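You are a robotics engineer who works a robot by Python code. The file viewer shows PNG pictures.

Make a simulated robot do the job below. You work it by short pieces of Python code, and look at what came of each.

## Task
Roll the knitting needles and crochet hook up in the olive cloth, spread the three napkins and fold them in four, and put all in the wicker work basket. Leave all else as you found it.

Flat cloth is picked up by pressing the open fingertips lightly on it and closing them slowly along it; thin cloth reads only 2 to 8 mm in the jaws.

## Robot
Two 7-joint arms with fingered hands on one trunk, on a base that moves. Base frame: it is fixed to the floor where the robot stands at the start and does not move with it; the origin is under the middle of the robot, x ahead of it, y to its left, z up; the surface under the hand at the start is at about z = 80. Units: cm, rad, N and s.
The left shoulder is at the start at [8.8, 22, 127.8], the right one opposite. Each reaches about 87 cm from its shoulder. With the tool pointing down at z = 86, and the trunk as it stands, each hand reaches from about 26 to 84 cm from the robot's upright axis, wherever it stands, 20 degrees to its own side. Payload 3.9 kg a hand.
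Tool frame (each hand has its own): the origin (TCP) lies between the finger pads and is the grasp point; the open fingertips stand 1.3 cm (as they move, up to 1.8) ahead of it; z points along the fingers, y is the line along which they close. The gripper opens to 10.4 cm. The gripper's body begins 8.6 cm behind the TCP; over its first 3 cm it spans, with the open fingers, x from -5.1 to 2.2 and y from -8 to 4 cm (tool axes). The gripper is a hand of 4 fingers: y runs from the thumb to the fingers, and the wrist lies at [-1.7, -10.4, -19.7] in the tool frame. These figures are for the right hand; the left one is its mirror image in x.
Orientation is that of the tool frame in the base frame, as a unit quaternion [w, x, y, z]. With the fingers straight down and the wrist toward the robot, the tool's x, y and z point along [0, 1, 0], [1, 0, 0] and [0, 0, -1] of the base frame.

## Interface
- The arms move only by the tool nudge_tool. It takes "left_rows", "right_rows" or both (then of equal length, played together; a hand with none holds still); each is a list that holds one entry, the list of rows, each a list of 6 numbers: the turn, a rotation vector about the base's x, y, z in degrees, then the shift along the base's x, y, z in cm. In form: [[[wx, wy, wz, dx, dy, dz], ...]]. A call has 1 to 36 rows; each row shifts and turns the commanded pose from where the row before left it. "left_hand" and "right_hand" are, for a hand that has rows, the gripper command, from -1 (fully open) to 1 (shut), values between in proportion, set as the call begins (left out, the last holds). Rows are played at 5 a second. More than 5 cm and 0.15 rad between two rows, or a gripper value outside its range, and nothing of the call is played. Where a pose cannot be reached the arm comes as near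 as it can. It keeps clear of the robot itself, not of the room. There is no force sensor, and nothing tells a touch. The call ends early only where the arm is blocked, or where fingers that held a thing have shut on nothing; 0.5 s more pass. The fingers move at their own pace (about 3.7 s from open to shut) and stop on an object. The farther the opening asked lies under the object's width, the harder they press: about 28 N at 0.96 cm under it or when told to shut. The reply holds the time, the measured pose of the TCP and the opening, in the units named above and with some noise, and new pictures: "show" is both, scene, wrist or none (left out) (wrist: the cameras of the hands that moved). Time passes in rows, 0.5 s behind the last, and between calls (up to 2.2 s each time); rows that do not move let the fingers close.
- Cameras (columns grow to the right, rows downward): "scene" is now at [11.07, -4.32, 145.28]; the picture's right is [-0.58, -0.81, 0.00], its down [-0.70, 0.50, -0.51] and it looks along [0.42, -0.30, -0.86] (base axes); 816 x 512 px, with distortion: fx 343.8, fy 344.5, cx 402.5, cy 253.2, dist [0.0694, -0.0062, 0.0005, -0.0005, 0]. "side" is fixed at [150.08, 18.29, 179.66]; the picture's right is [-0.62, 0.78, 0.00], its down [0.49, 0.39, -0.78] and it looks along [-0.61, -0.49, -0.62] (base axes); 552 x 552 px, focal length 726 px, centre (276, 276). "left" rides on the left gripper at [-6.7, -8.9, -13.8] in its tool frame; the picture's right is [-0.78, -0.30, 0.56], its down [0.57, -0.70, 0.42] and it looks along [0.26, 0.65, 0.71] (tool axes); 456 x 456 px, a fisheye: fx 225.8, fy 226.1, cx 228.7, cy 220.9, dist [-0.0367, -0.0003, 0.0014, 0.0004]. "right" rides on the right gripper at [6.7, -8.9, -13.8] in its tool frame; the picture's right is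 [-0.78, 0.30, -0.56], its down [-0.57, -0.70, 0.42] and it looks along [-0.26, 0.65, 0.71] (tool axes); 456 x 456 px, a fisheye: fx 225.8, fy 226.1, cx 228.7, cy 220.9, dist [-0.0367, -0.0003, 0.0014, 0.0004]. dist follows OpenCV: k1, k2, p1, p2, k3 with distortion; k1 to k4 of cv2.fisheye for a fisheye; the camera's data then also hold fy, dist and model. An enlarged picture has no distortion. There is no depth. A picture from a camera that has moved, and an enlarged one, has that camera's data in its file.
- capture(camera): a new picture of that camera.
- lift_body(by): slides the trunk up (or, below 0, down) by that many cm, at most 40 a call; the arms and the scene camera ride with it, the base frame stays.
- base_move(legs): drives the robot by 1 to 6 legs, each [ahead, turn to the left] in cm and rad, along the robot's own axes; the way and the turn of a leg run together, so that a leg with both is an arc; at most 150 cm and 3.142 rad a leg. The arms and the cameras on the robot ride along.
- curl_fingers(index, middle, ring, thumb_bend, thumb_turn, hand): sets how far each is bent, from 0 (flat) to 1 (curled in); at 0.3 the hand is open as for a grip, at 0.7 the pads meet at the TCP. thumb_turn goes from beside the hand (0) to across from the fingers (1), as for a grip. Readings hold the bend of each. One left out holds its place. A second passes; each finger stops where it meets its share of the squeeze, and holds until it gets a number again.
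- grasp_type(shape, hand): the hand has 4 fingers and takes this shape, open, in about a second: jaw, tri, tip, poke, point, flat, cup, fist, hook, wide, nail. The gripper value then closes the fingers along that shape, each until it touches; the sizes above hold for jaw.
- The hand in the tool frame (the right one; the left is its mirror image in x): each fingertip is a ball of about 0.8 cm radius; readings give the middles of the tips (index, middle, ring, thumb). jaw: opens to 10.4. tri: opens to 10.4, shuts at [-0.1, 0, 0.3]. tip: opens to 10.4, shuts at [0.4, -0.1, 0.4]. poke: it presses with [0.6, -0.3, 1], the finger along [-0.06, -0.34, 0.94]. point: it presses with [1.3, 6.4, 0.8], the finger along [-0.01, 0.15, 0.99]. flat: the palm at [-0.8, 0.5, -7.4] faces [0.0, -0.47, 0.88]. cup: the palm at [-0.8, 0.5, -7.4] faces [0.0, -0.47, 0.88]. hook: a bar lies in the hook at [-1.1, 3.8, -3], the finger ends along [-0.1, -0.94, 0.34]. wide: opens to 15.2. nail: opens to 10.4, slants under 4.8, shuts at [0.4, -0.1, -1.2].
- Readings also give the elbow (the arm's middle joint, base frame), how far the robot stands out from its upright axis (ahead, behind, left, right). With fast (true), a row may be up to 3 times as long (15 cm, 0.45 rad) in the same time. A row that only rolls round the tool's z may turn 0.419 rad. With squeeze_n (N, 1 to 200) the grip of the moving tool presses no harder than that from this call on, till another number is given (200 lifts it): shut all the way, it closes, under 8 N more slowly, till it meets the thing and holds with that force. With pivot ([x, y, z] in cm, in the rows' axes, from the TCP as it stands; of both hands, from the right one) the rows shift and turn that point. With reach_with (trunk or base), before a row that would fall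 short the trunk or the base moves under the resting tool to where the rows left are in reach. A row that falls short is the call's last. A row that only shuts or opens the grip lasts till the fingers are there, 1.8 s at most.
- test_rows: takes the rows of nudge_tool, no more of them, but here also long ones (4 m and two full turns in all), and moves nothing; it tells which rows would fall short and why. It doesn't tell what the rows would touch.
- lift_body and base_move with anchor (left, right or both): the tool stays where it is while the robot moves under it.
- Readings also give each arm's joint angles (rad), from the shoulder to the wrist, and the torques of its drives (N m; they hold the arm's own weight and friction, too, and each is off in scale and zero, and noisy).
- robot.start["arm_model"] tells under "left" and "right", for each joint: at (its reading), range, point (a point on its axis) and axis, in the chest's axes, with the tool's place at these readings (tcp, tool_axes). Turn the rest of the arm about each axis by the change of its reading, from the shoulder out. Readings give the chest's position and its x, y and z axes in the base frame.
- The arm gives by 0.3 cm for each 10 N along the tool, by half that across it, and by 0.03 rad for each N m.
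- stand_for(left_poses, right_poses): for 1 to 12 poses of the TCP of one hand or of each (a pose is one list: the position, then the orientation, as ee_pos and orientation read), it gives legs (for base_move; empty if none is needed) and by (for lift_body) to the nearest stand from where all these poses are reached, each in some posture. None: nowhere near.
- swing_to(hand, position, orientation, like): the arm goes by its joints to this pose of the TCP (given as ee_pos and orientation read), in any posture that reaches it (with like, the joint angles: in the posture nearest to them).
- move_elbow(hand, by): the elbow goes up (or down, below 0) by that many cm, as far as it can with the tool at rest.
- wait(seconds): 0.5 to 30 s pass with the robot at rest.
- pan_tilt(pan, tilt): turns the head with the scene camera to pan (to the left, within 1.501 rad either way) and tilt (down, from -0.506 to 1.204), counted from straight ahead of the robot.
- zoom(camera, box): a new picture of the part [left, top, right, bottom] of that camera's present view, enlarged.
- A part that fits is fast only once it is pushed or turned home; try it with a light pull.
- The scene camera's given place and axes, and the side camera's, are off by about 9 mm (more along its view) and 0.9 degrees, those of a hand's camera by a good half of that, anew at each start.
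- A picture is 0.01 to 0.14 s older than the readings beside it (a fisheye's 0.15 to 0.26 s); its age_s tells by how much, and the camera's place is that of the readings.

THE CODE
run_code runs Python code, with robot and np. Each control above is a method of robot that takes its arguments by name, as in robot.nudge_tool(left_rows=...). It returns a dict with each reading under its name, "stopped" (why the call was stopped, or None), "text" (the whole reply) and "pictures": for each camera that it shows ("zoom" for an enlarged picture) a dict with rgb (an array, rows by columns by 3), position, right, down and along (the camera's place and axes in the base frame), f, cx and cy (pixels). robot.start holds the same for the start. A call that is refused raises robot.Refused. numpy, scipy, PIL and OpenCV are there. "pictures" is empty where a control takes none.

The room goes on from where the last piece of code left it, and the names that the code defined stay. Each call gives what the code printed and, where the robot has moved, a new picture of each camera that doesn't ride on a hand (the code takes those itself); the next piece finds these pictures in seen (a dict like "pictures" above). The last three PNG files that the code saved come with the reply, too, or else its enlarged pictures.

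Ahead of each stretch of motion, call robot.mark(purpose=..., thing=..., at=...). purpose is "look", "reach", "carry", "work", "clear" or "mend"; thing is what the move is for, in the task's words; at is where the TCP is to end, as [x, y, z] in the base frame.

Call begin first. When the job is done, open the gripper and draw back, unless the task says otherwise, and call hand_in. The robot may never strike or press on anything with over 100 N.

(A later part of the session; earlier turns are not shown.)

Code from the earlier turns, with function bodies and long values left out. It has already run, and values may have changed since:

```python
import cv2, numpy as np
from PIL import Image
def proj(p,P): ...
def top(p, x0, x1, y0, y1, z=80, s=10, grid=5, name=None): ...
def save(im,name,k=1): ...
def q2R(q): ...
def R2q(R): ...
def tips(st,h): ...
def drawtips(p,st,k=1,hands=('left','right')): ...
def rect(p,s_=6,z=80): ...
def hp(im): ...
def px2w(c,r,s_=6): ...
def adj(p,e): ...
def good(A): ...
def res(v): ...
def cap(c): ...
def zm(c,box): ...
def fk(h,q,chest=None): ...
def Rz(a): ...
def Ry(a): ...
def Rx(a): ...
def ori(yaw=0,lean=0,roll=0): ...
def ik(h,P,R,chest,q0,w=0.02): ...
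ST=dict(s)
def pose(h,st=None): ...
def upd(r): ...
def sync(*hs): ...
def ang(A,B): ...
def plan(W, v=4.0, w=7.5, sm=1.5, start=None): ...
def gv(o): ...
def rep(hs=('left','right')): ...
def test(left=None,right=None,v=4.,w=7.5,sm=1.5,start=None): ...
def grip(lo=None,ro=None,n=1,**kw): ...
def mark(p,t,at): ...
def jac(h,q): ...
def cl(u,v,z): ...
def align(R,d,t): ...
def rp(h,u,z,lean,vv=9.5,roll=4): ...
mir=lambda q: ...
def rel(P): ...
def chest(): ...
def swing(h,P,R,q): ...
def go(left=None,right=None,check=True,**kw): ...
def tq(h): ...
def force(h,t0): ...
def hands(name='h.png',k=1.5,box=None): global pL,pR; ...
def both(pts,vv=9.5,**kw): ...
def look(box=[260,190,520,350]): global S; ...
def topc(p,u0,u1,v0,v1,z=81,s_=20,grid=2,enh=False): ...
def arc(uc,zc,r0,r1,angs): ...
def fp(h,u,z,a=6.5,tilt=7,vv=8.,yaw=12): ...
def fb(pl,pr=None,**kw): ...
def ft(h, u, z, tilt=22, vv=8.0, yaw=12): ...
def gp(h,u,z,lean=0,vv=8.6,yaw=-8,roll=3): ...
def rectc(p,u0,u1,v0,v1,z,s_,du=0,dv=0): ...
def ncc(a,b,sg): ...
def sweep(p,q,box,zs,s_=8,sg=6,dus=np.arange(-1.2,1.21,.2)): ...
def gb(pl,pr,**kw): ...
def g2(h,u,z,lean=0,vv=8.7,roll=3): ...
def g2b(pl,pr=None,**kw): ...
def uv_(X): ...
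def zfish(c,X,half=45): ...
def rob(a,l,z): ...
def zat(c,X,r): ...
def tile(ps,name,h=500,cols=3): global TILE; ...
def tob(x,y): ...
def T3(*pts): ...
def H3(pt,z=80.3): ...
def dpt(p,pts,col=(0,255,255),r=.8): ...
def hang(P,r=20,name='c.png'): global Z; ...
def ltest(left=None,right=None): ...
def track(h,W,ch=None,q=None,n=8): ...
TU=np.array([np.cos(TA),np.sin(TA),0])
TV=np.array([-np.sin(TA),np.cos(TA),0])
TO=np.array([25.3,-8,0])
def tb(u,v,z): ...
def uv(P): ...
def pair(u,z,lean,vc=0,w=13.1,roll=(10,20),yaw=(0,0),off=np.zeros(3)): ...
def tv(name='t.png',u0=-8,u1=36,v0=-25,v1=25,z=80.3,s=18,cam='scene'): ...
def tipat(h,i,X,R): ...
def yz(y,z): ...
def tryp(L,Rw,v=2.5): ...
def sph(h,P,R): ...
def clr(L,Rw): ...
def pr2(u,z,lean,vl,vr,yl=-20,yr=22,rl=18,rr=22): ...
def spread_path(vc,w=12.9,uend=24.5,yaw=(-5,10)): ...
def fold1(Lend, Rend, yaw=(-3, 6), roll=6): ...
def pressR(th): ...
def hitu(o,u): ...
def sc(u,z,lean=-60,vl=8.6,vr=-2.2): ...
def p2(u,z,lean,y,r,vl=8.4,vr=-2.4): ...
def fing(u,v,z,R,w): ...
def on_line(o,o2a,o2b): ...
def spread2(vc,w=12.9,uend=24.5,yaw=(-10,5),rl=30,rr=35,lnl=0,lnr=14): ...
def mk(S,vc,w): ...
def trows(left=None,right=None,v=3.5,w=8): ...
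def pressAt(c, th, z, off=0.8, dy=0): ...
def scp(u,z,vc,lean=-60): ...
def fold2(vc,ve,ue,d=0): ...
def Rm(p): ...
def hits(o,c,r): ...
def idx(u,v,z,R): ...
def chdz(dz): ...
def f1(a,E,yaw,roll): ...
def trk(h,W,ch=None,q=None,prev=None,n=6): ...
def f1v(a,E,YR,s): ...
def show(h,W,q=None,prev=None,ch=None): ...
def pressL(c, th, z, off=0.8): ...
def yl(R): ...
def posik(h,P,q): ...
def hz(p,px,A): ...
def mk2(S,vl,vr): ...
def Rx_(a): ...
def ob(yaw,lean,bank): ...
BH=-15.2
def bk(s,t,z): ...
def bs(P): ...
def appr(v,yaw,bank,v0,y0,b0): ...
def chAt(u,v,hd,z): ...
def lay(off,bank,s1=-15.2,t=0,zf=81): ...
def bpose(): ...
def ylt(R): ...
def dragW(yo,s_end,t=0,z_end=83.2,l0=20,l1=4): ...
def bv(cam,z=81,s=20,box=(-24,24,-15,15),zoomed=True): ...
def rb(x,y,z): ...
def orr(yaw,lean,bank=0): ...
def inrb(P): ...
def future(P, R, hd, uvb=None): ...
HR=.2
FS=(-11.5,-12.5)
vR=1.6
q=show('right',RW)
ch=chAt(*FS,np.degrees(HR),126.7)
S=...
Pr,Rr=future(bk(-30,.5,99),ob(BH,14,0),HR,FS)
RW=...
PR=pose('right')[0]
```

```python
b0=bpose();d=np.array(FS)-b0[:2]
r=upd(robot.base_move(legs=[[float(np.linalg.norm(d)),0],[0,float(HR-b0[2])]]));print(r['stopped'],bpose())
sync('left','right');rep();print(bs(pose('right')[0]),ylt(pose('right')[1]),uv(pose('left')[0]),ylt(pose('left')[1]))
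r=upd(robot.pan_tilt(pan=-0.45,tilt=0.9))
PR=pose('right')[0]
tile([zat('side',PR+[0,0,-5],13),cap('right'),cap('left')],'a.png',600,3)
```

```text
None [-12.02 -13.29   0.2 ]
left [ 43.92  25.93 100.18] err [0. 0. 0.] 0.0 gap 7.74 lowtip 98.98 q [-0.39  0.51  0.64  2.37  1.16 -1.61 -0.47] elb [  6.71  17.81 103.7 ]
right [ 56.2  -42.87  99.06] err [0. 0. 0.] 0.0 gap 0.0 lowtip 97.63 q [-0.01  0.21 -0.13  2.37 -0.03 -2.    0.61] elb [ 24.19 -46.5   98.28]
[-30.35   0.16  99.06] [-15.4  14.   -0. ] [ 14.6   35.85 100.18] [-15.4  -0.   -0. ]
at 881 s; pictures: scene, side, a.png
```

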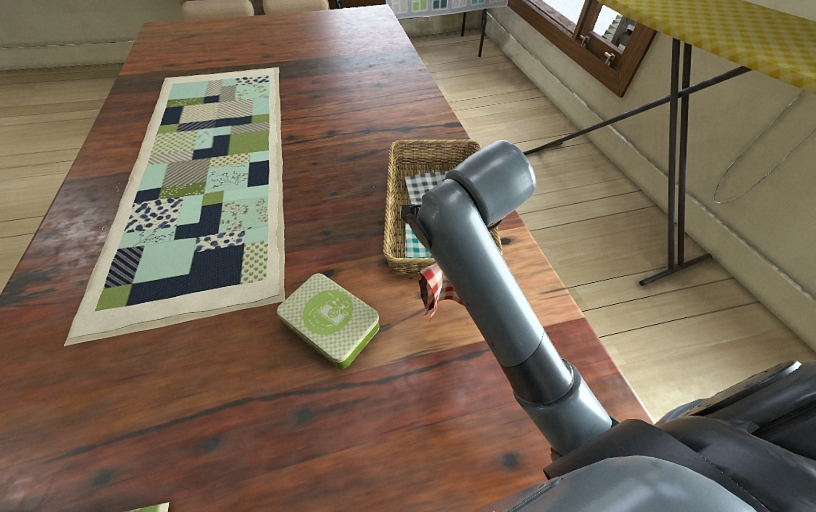

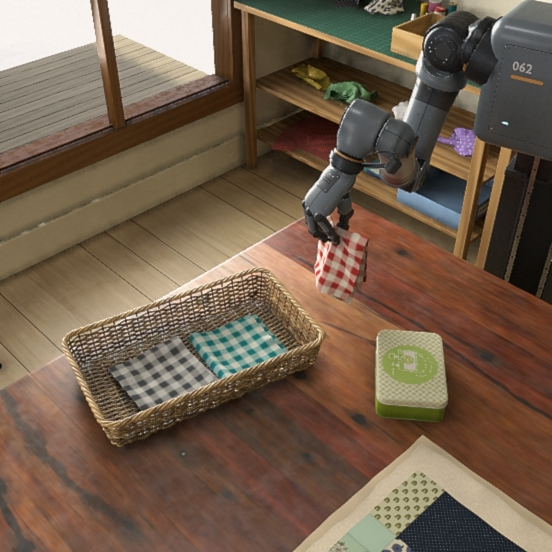

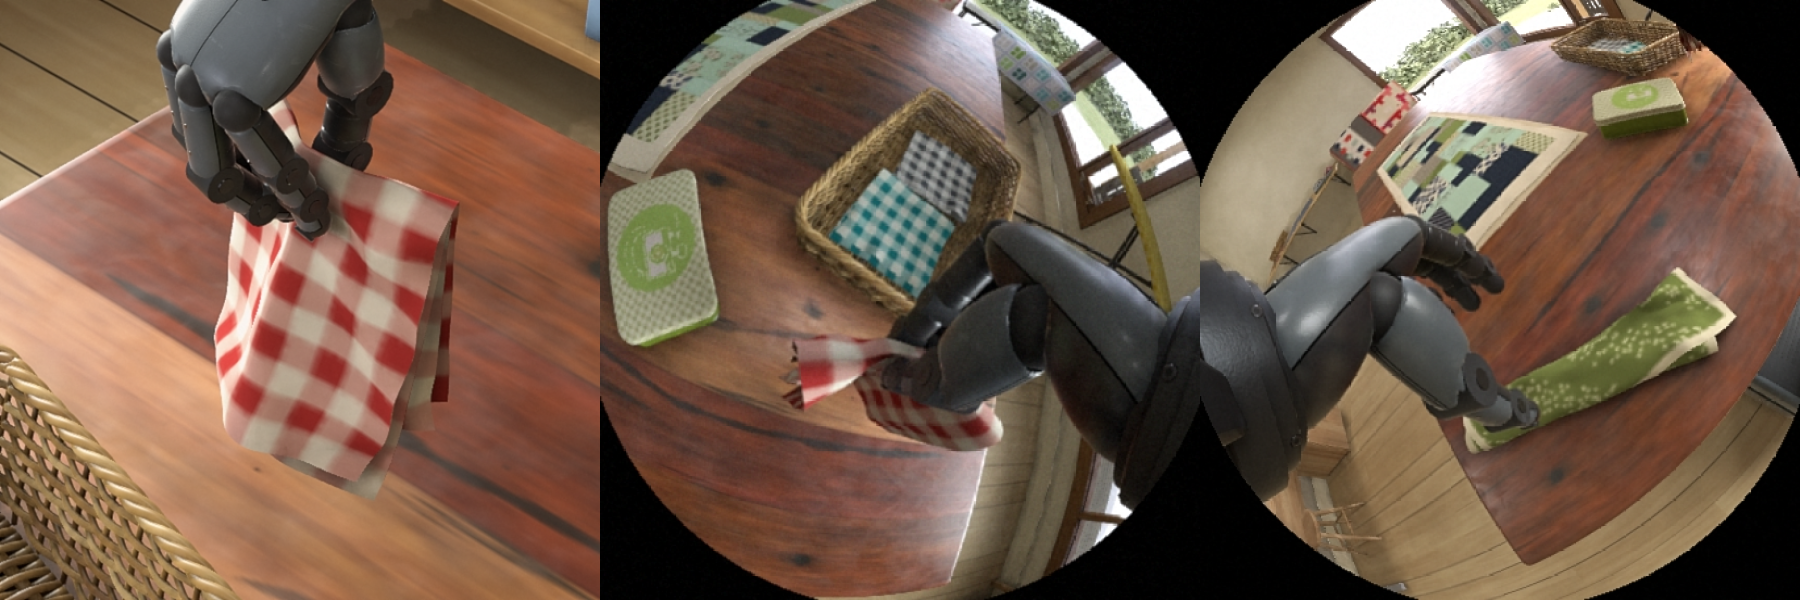

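```python
S=[(-28.5,94.4,17),(-24,93,19),(-19,91.8,19),(-14.5,90.2,17),(-10.5,88.2,14),(-7.6,86.2,11),(-5.8,84.3,9)]
W=[(bk(s,1.5,z),ob(BH,l,0)) for s,z,l in S]
show('right',W);t=trows(None,W,v=1.6,w=5);print(t)
assert 'every row' in t
mark('carry','red napkin into the basket',W[-1][0])
go(right=W,v=[2,1.6,1.6,1.6,1.5,1.3,1],w=5,post=2)
tile([zat('side',bk(-8,0,83),14),cap('right')],'a.png',700,2)
Image.fromarray(np.hstack([bv('right',z=82,zoomed=False),bv('side',z=82),bv('scene',z=82)])).save('t.png')
```

```text
[-0.    0.2  -0.13  2.21 -0.01 -1.89  0.63] q6min 1.89 e 0.0
[ 0.11  0.22 -0.06  2.03  0.07 -1.85  0.6 ] q6min 1.85 e 0.0
[ 0.22  0.26 -0.02  1.83  0.11 -1.77  0.57] q6min 1.77 e 0.0
[ 0.3   0.3  -0.02  1.66  0.13 -1.65  0.56] q6min 1.65 e 0.0
[ 0.37  0.32 -0.02  1.49  0.13 -1.5   0.55] q6min 1.5 e 0.0
[ 0.41  0.34 -0.04  1.36  0.12 -1.36  0.56] q6min 1.36 e 0.0
[ 0.44  0.34 -0.06  1.25  0.1  -1.25  0.57] q6min 1.25 e 0.0
every row is in reach
r
right [ 79.42 -50.81  84.27] err [-0.07 -0.07 -0.03] 0.2 gap 0.0 lowtip 82.88 q [ 0.43  0.37 -0.09  1.25  0.14 -1.24  0.59] elb [ 37.27 -48.8  103.48]
at 886 s; pictures: scene, side, a.png, t.png
```

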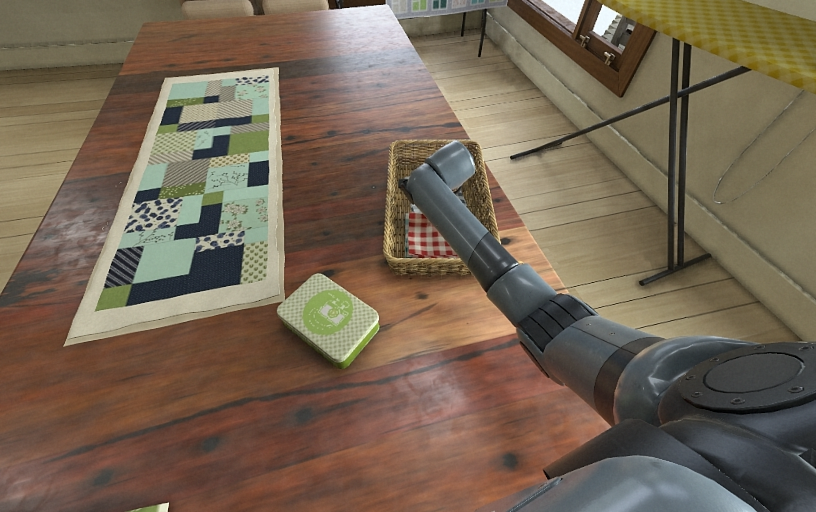

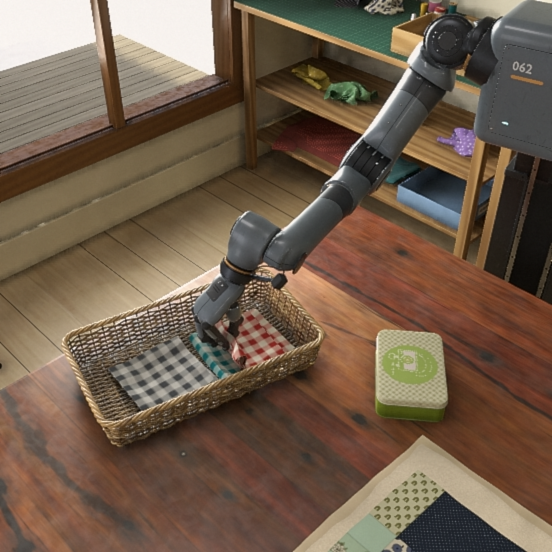

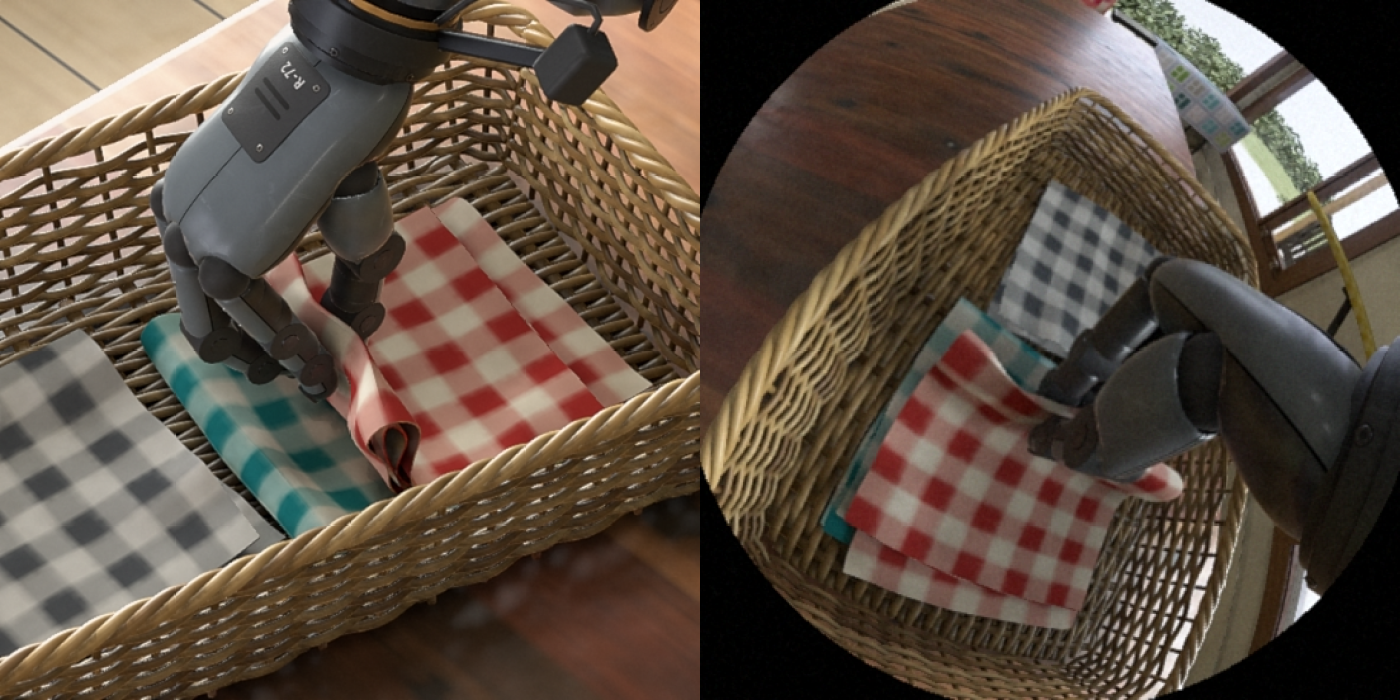

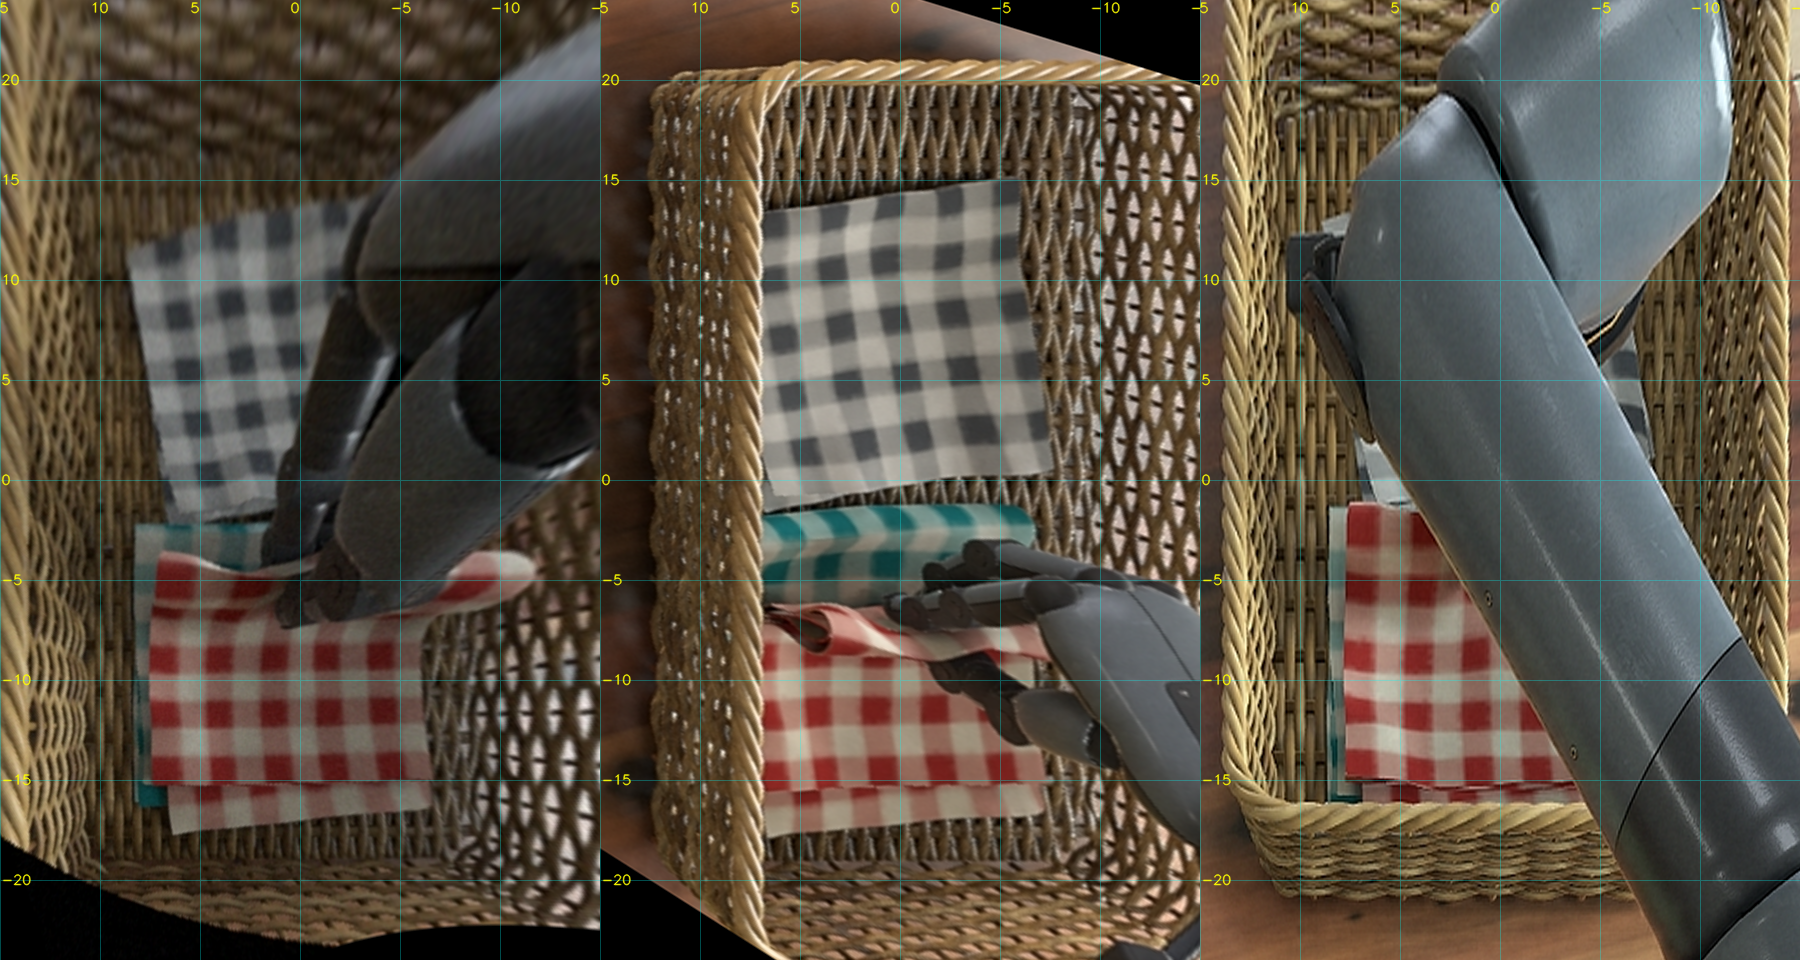

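```python
W2=[(bk(-3.9,1.5,85.7),ob(BH,5,0)),(bk(-3.1,1.5,89),ob(BH,2,0)),(bk(-8,0,98),ob(BH,-4,0))]
mark('clear','red napkin',W2[-1][0])
go(right=W2,ro=3.6,v=[.7,1.2,2.4],w=5,pre=5,post=1)
tile([zat('side',bk(-3,0,83),16),cap('right')],'a.png',700,2)
Image.fromarray(np.hstack([bv('right',z=82,zoomed=False),bv('side',z=82),bv('scene',z=82)])).save('t.png')
```

```text
right [ 76.81 -51.39  98.08] err [-0.08 -0.07  0.08] 0.4 gap 3.33 lowtip 96.81 q [ 0.3   0.42 -0.04  1.77  0.05 -1.43  0.61] elb [ 33.71 -51.1  102.31]
at 891 s; pictures: scene, side, a.png, t.png
```

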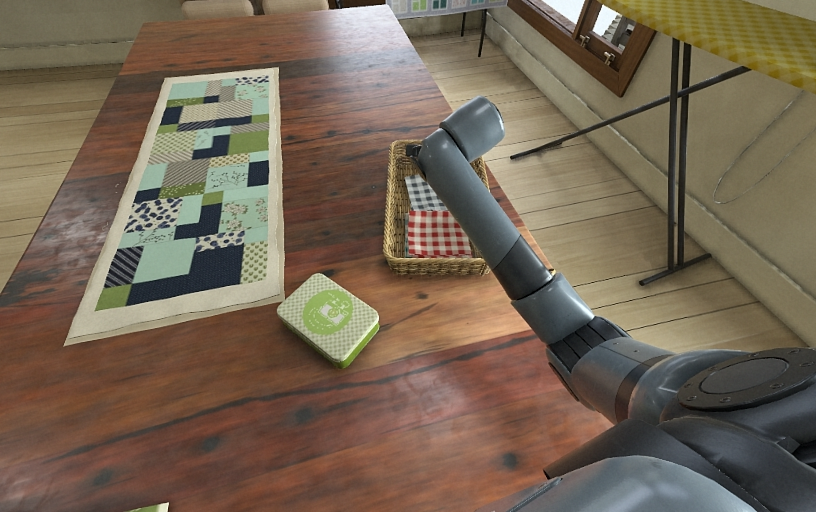

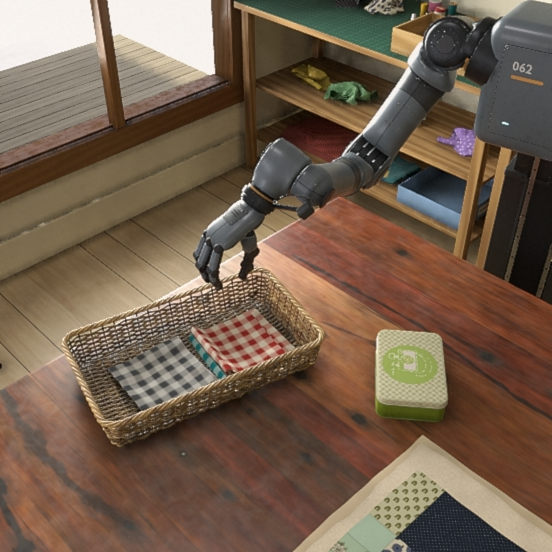

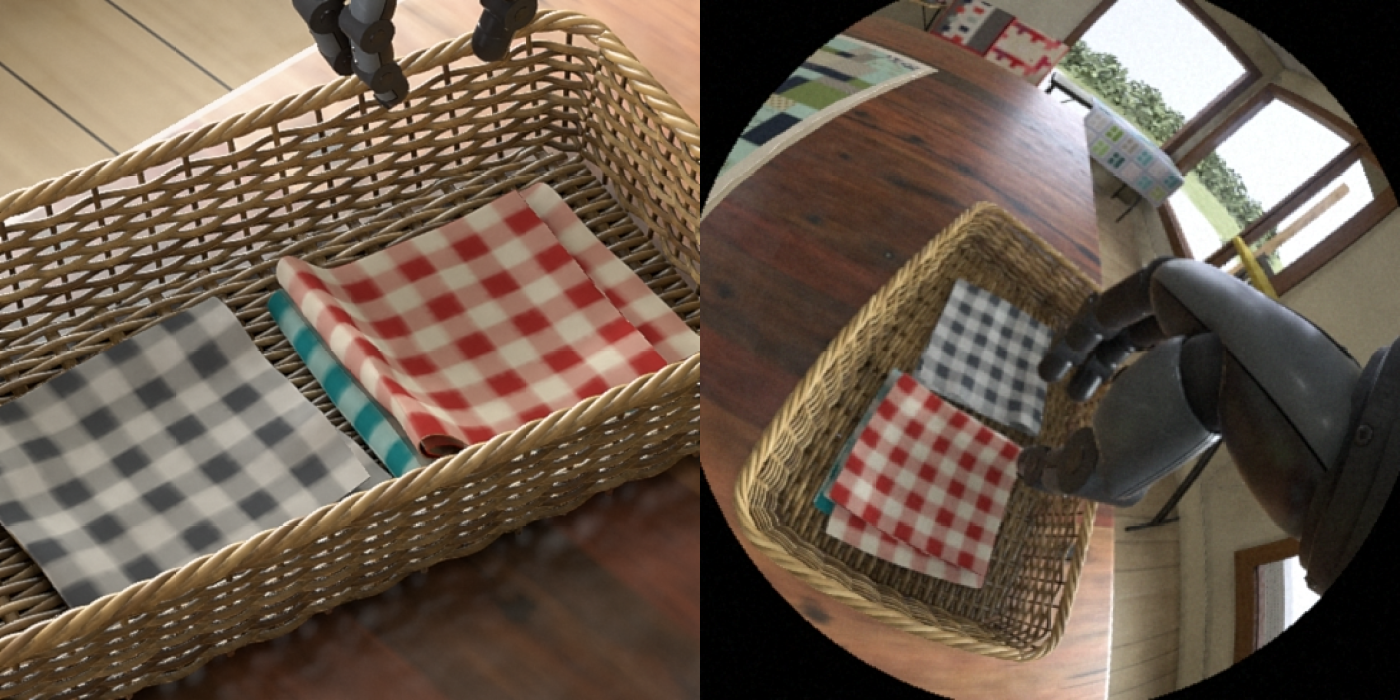

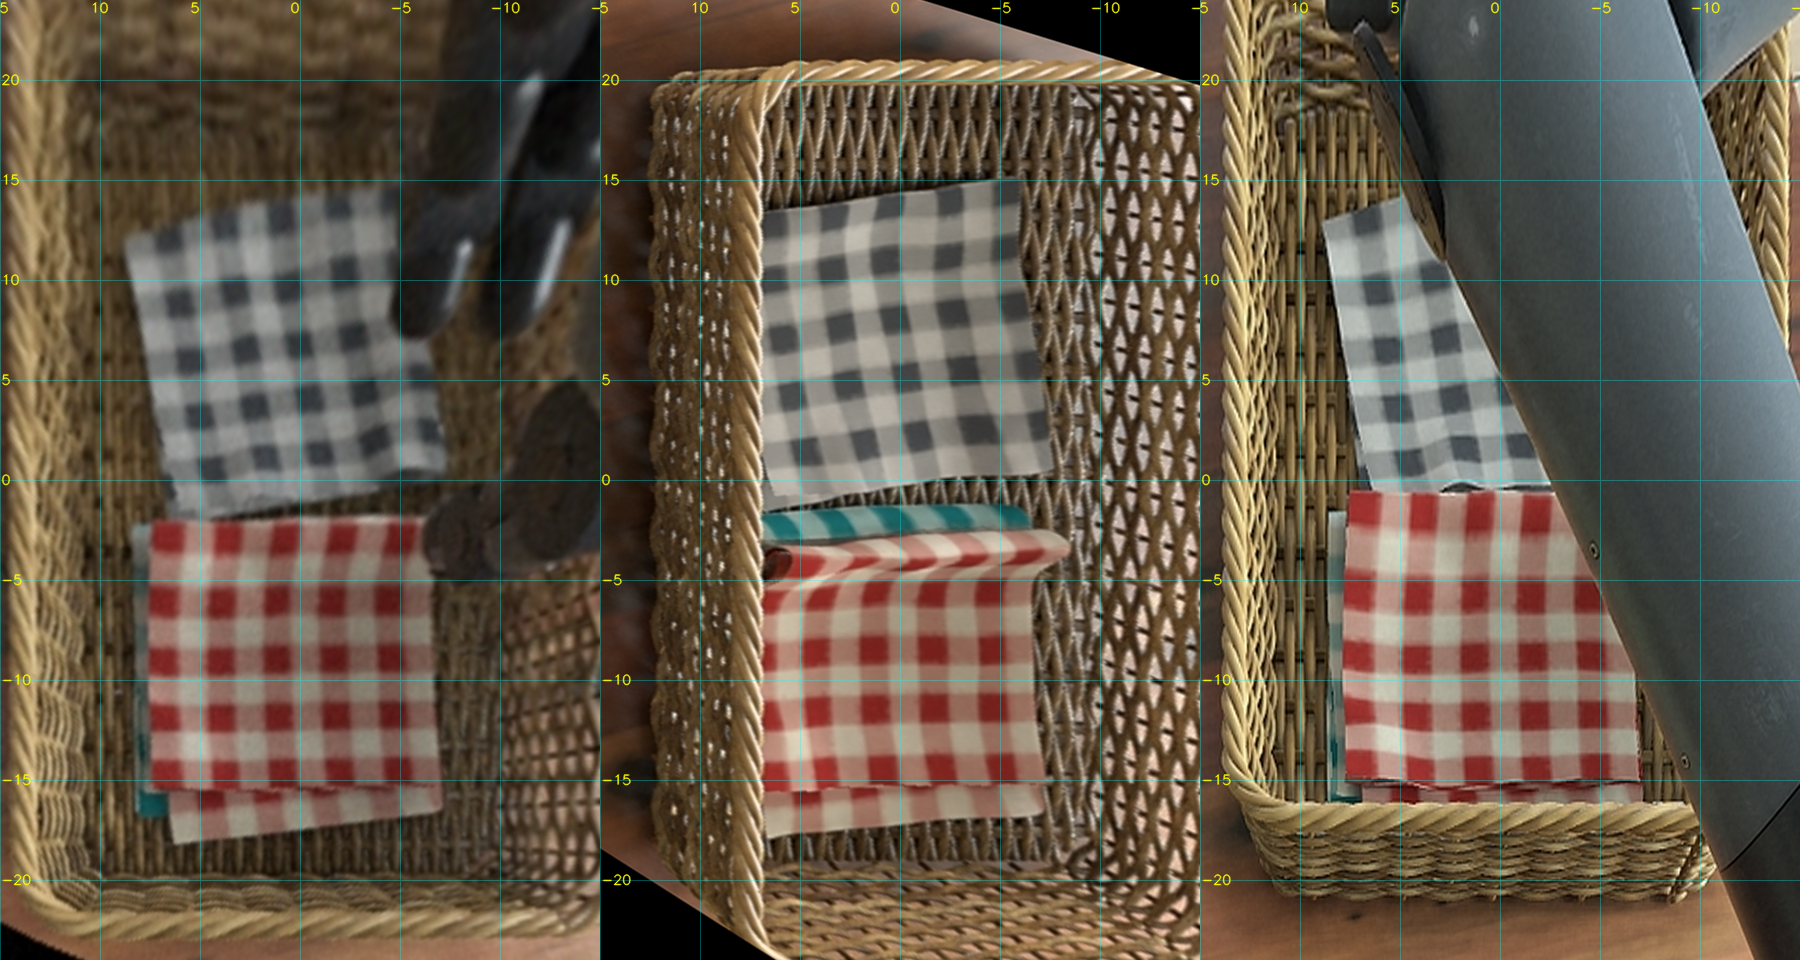

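```python
def tvF(cam,u0,u1,v0,v1,z,s,p=None):
    p=p or cap(cam)
    us=u1-(np.arange(int((u1-u0)*s))+.5)/s; vs=v1-(np.arange(int((v1-v0)*s))+.5)/s
    U,V=np.meshgrid(us,vs,indexing='ij');X=TO+U[...,None]*TU+V[...,None]*TV+[0,0,z]
    m=proj(p,X).astype(np.float32);im=cv2.remap(np.ascontiguousarray(p['rgb']),m[...,0],m[...,1],cv2.INTER_CUBIC);ov=im.copy()
    for a in range(int(np.ceil(u0/5))*5,int(u1)+1,5): r=int((u1-a)*s);cv2.line(ov,(0,r),(im.shape[1],r),(0,255,255),1)
    for a in range(int(np.ceil(v0/5))*5,int(v1)+1,5): r=int((v1-a)*s);cv2.line(ov,(r,0),(r,im.shape[0]),(0,255,255),1)
    im=cv2.addWeighted(im,.7,ov,.3,0)
    for a in range(int(np.ceil(u0/5))*5,int(u1)+1,5): cv2.putText(im,str(a),(1,int((u1-a)*s)+4),0,.45,(255,255,0),1,cv2.LINE_AA)
    for a in range(int(np.ceil(v0/5))*5,int(v1)+1,5): cv2.putText(im,str(a),(int((v1-a)*s)-10,12),0,.45,(255,255,0),1,cv2.LINE_AA)
    return im
r=upd(robot.pan_tilt(pan=0.75,tilt=1.1))
a=tvF('left',2,32,12,60,81,22,zat('left',tb(16,35,81),24));b=tvF('scene',2,32,12,60,81,22,zat('scene',tb(16,35,81),18))
Image.fromarray(np.vstack([a,b])).save('t.png')
```

```text
at 893 s; pictures: scene, side, t.png
```

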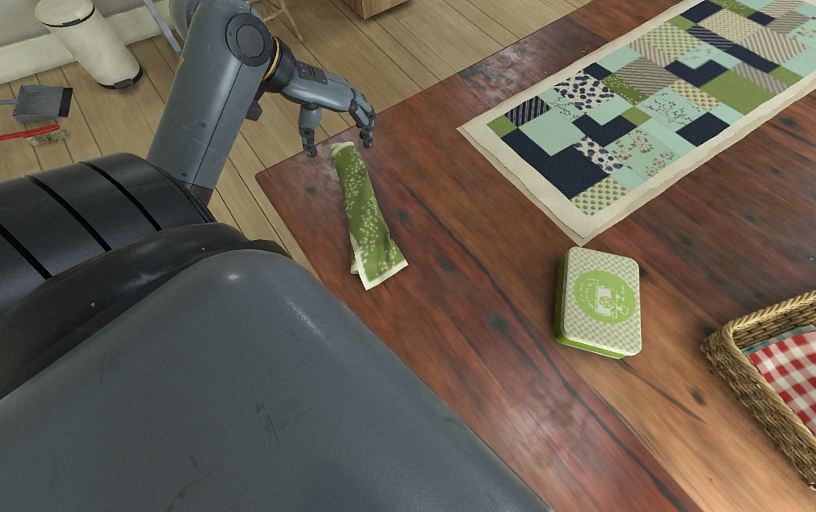

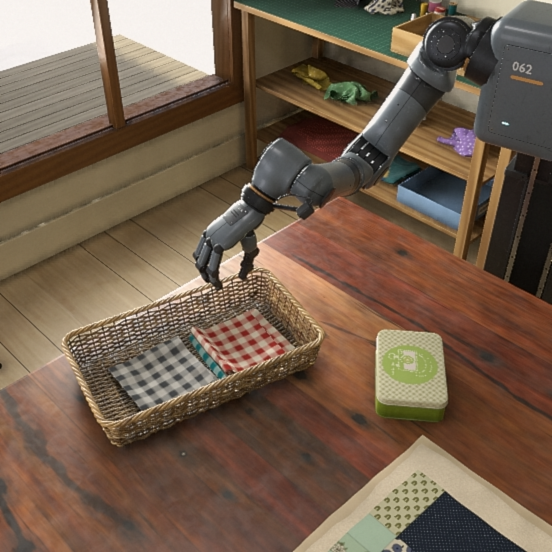

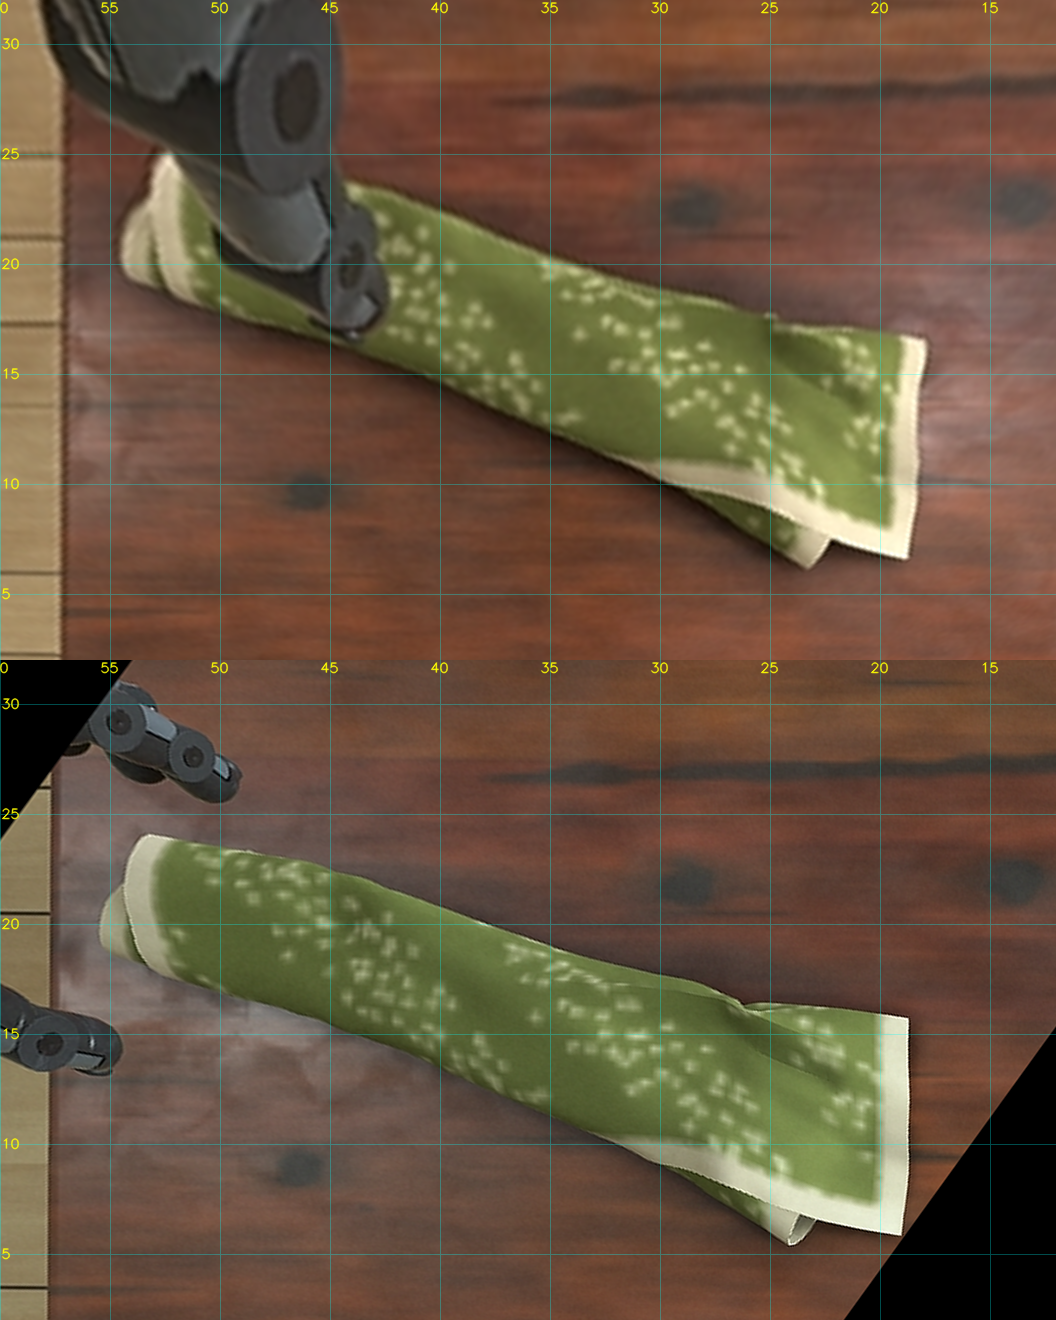

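```python
Rg=ob(-18,-1.3,-3)
LW=[(tb(15.8,36.2,93),Rg),(tb(16,36.3,86),Rg)]
RW=[(rb(56,-34,104),orr(-15,-8,0)),(rb(47,-30,107),orr(-3,-10,0))]
show('left',LW);show('right',RW);t=trows(LW,RW,v=[3,2.6],w=6);print(t);assert 'every row' in t
mark('reach','roll of needles',tb(16,36.3,81.6))
go(LW,RW,lo=8.6,v=[3,2.6],w=6,post=0)
tp=tips(ST,'left');low=tp-[0,0,4.4]
tile([dpt(dpt(cap('left'),tp),low,(255,0,255)),dpt(dpt(zat('scene',tb(16,36,83),9),tp),low,(255,0,255))],'a.png',700,2)
print(np.array([uv(t) for t in tp]).round(2))
```

```text
[-0.39  0.46  0.53  2.21  1.12 -1.5  -0.62] q6min 1.5 e 0.0
[-0.4   0.41  0.44  2.07  1.05 -1.37 -0.75] q6min 1.37 e 0.0
[ 0.15  0.45  0.02  2.14  0.16 -1.54  0.46] q6min 1.45 e 0.0
[ 0.04  0.09  0.11  2.49  0.1  -1.72  0.04] q6min 1.55 e 0.03
every row is in reach

left [45.32 26.2  86.  ] err [-0.05 -0.02  0.  ] 0.2 gap 8.73 lowtip 84.77 q [-0.4   0.41  0.44  2.06  1.05 -1.37 -0.76] elb [  6.79  14.69 102.02]
right [ 61.07 -46.01 107.04] err [-0.04 -0.09  0.04] 0.3 gap 3.33 lowtip 105.47 q [-0.02  0.26  0.08  2.51  0.2  -1.66  0.19] elb [ 23.92 -48.6   98.79]
[[20.48 33.66 85.82]
 [21.07 35.77 85.63]
 [21.79 38.01 85.92]
 [10.98 37.91 85.57]]
at 895 s; pictures: scene, side, a.png
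```

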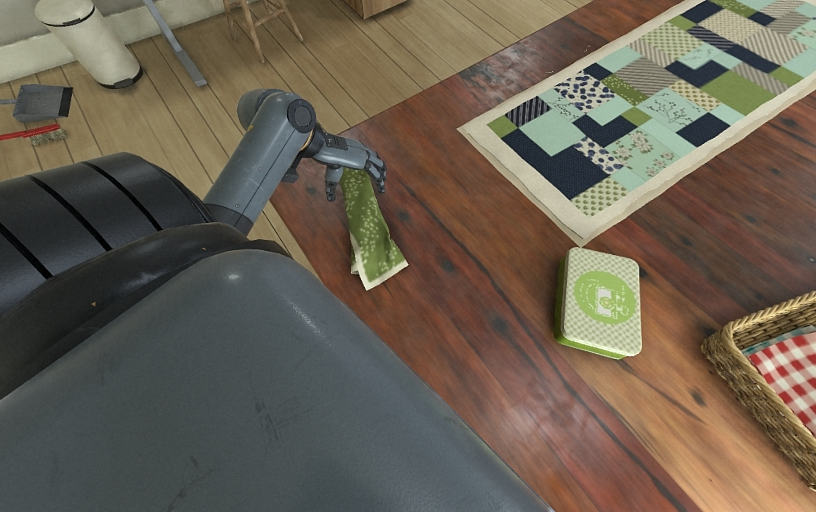

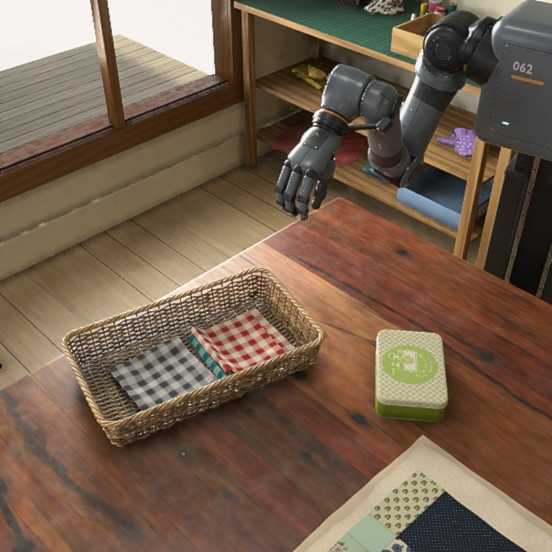

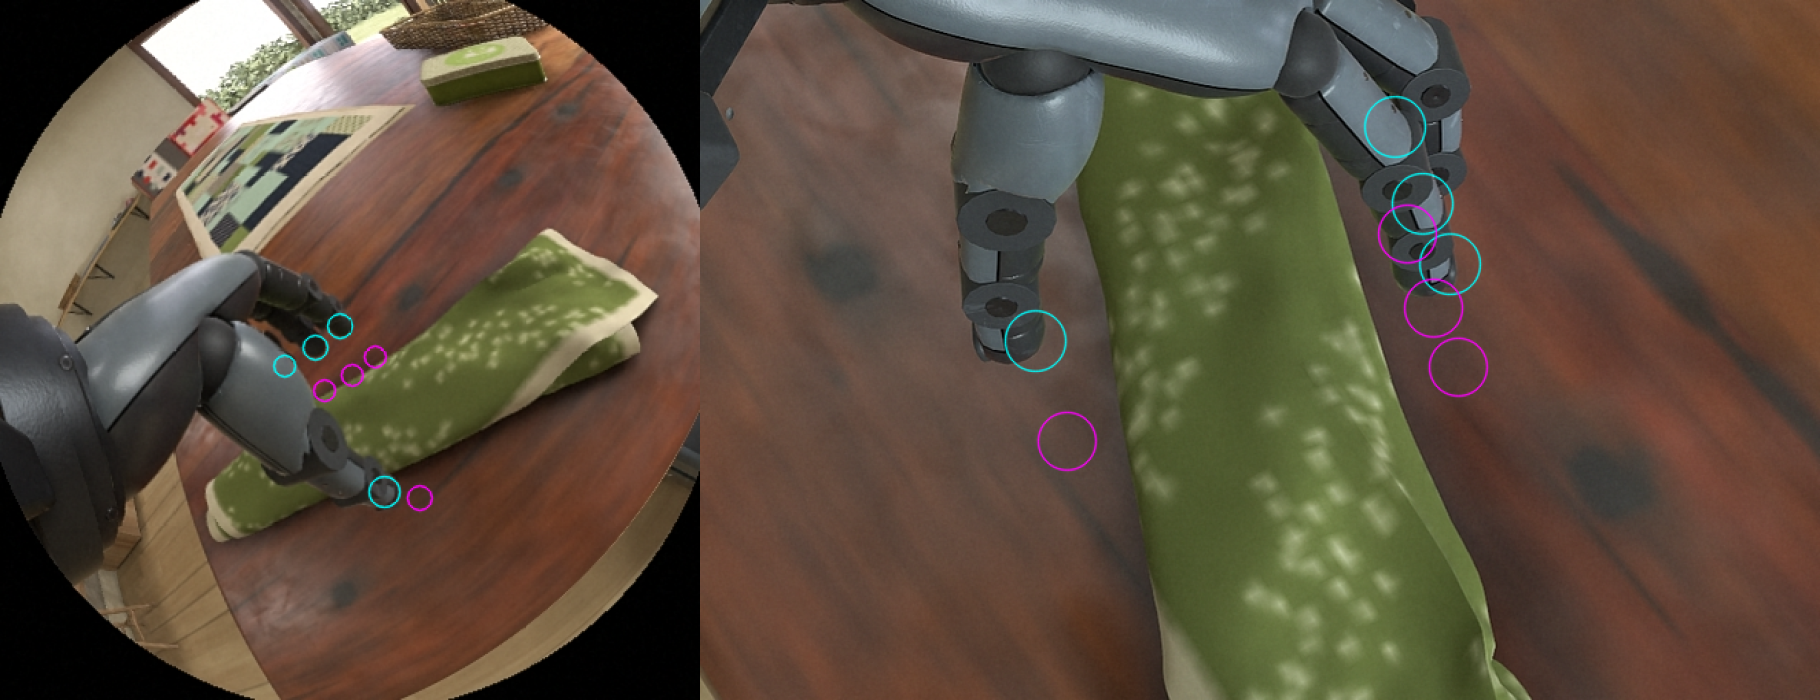

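```python
go(left=[(tb(16.55,36.15,84),None),(tb(16.55,36.15,81.65),None)],v=[1.2,.7],post=0)
tp=tips(ST,'left');print(np.array([uv(t) for t in tp]).round(2))
tile([zat('left',pose('left')[0],10),zat('scene',tb(16,36,82),8)],'a.png',640,2)
```

```text
left [45.93 26.05 81.69] err [0.03 0.04 0.04] 0.1 gap 8.73 lowtip 80.46 q [-0.38  0.39  0.38  1.96  1.02 -1.29 -0.82] elb [  7.5   14.11 101.5 ]
[[21.11 33.59 81.5 ]
 [21.7  35.7  81.32]
 [22.41 37.95 81.61]
 [11.59 37.82 81.26]]
at 897 s; pictures: scene, side, a.png
```

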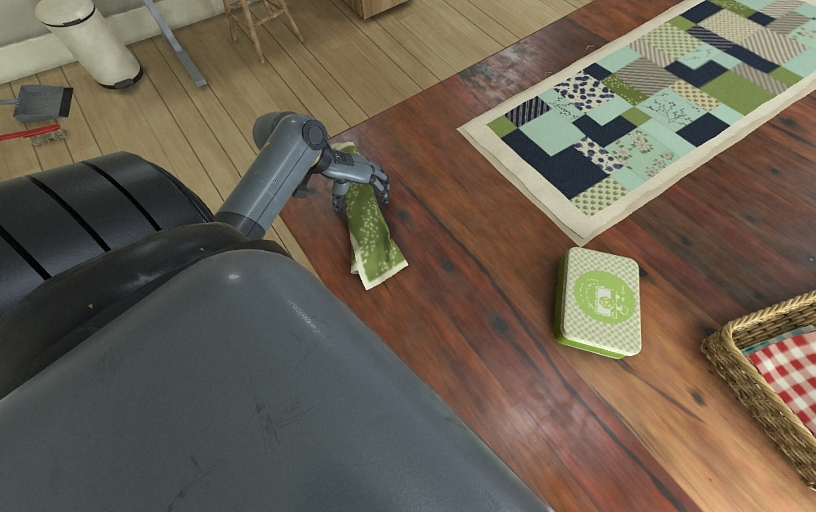

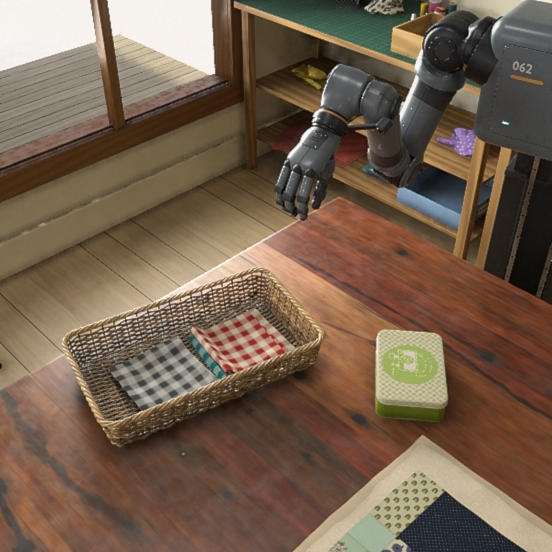

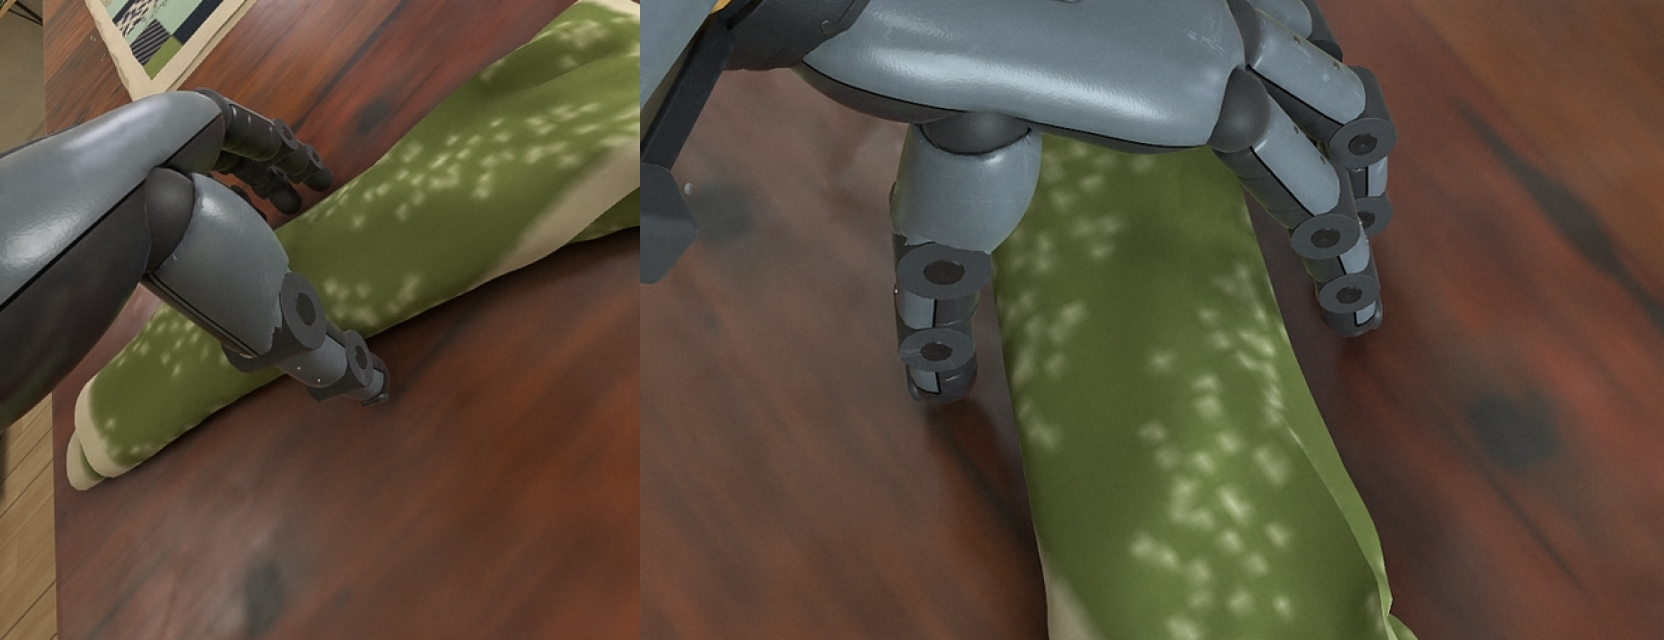

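```python
r=grip(lo=0,n=20,squeeze_n=7.5)
print(np.array(ST['left_fingertips']))
tile([zat('left',pose('left')[0],16),zat('scene',tb(16,36,82),13)],'a.png',640,2)
```

```text
left [45.91 26.06 81.74] err [0.01 0.05 0.09] 0.2 gap 0.18 lowtip 80.43 q [-0.38  0.39  0.38  1.96  1.02 -1.29 -0.82] elb [  7.39  14.1  101.5 ]
[[-0.7   0.61  0.51]
 [ 1.12  0.56  0.46]
 [ 3.02  0.2   0.09]
 [-0.01 -2.05  0.39]]
at 904 s; pictures: scene, side, a.png
```

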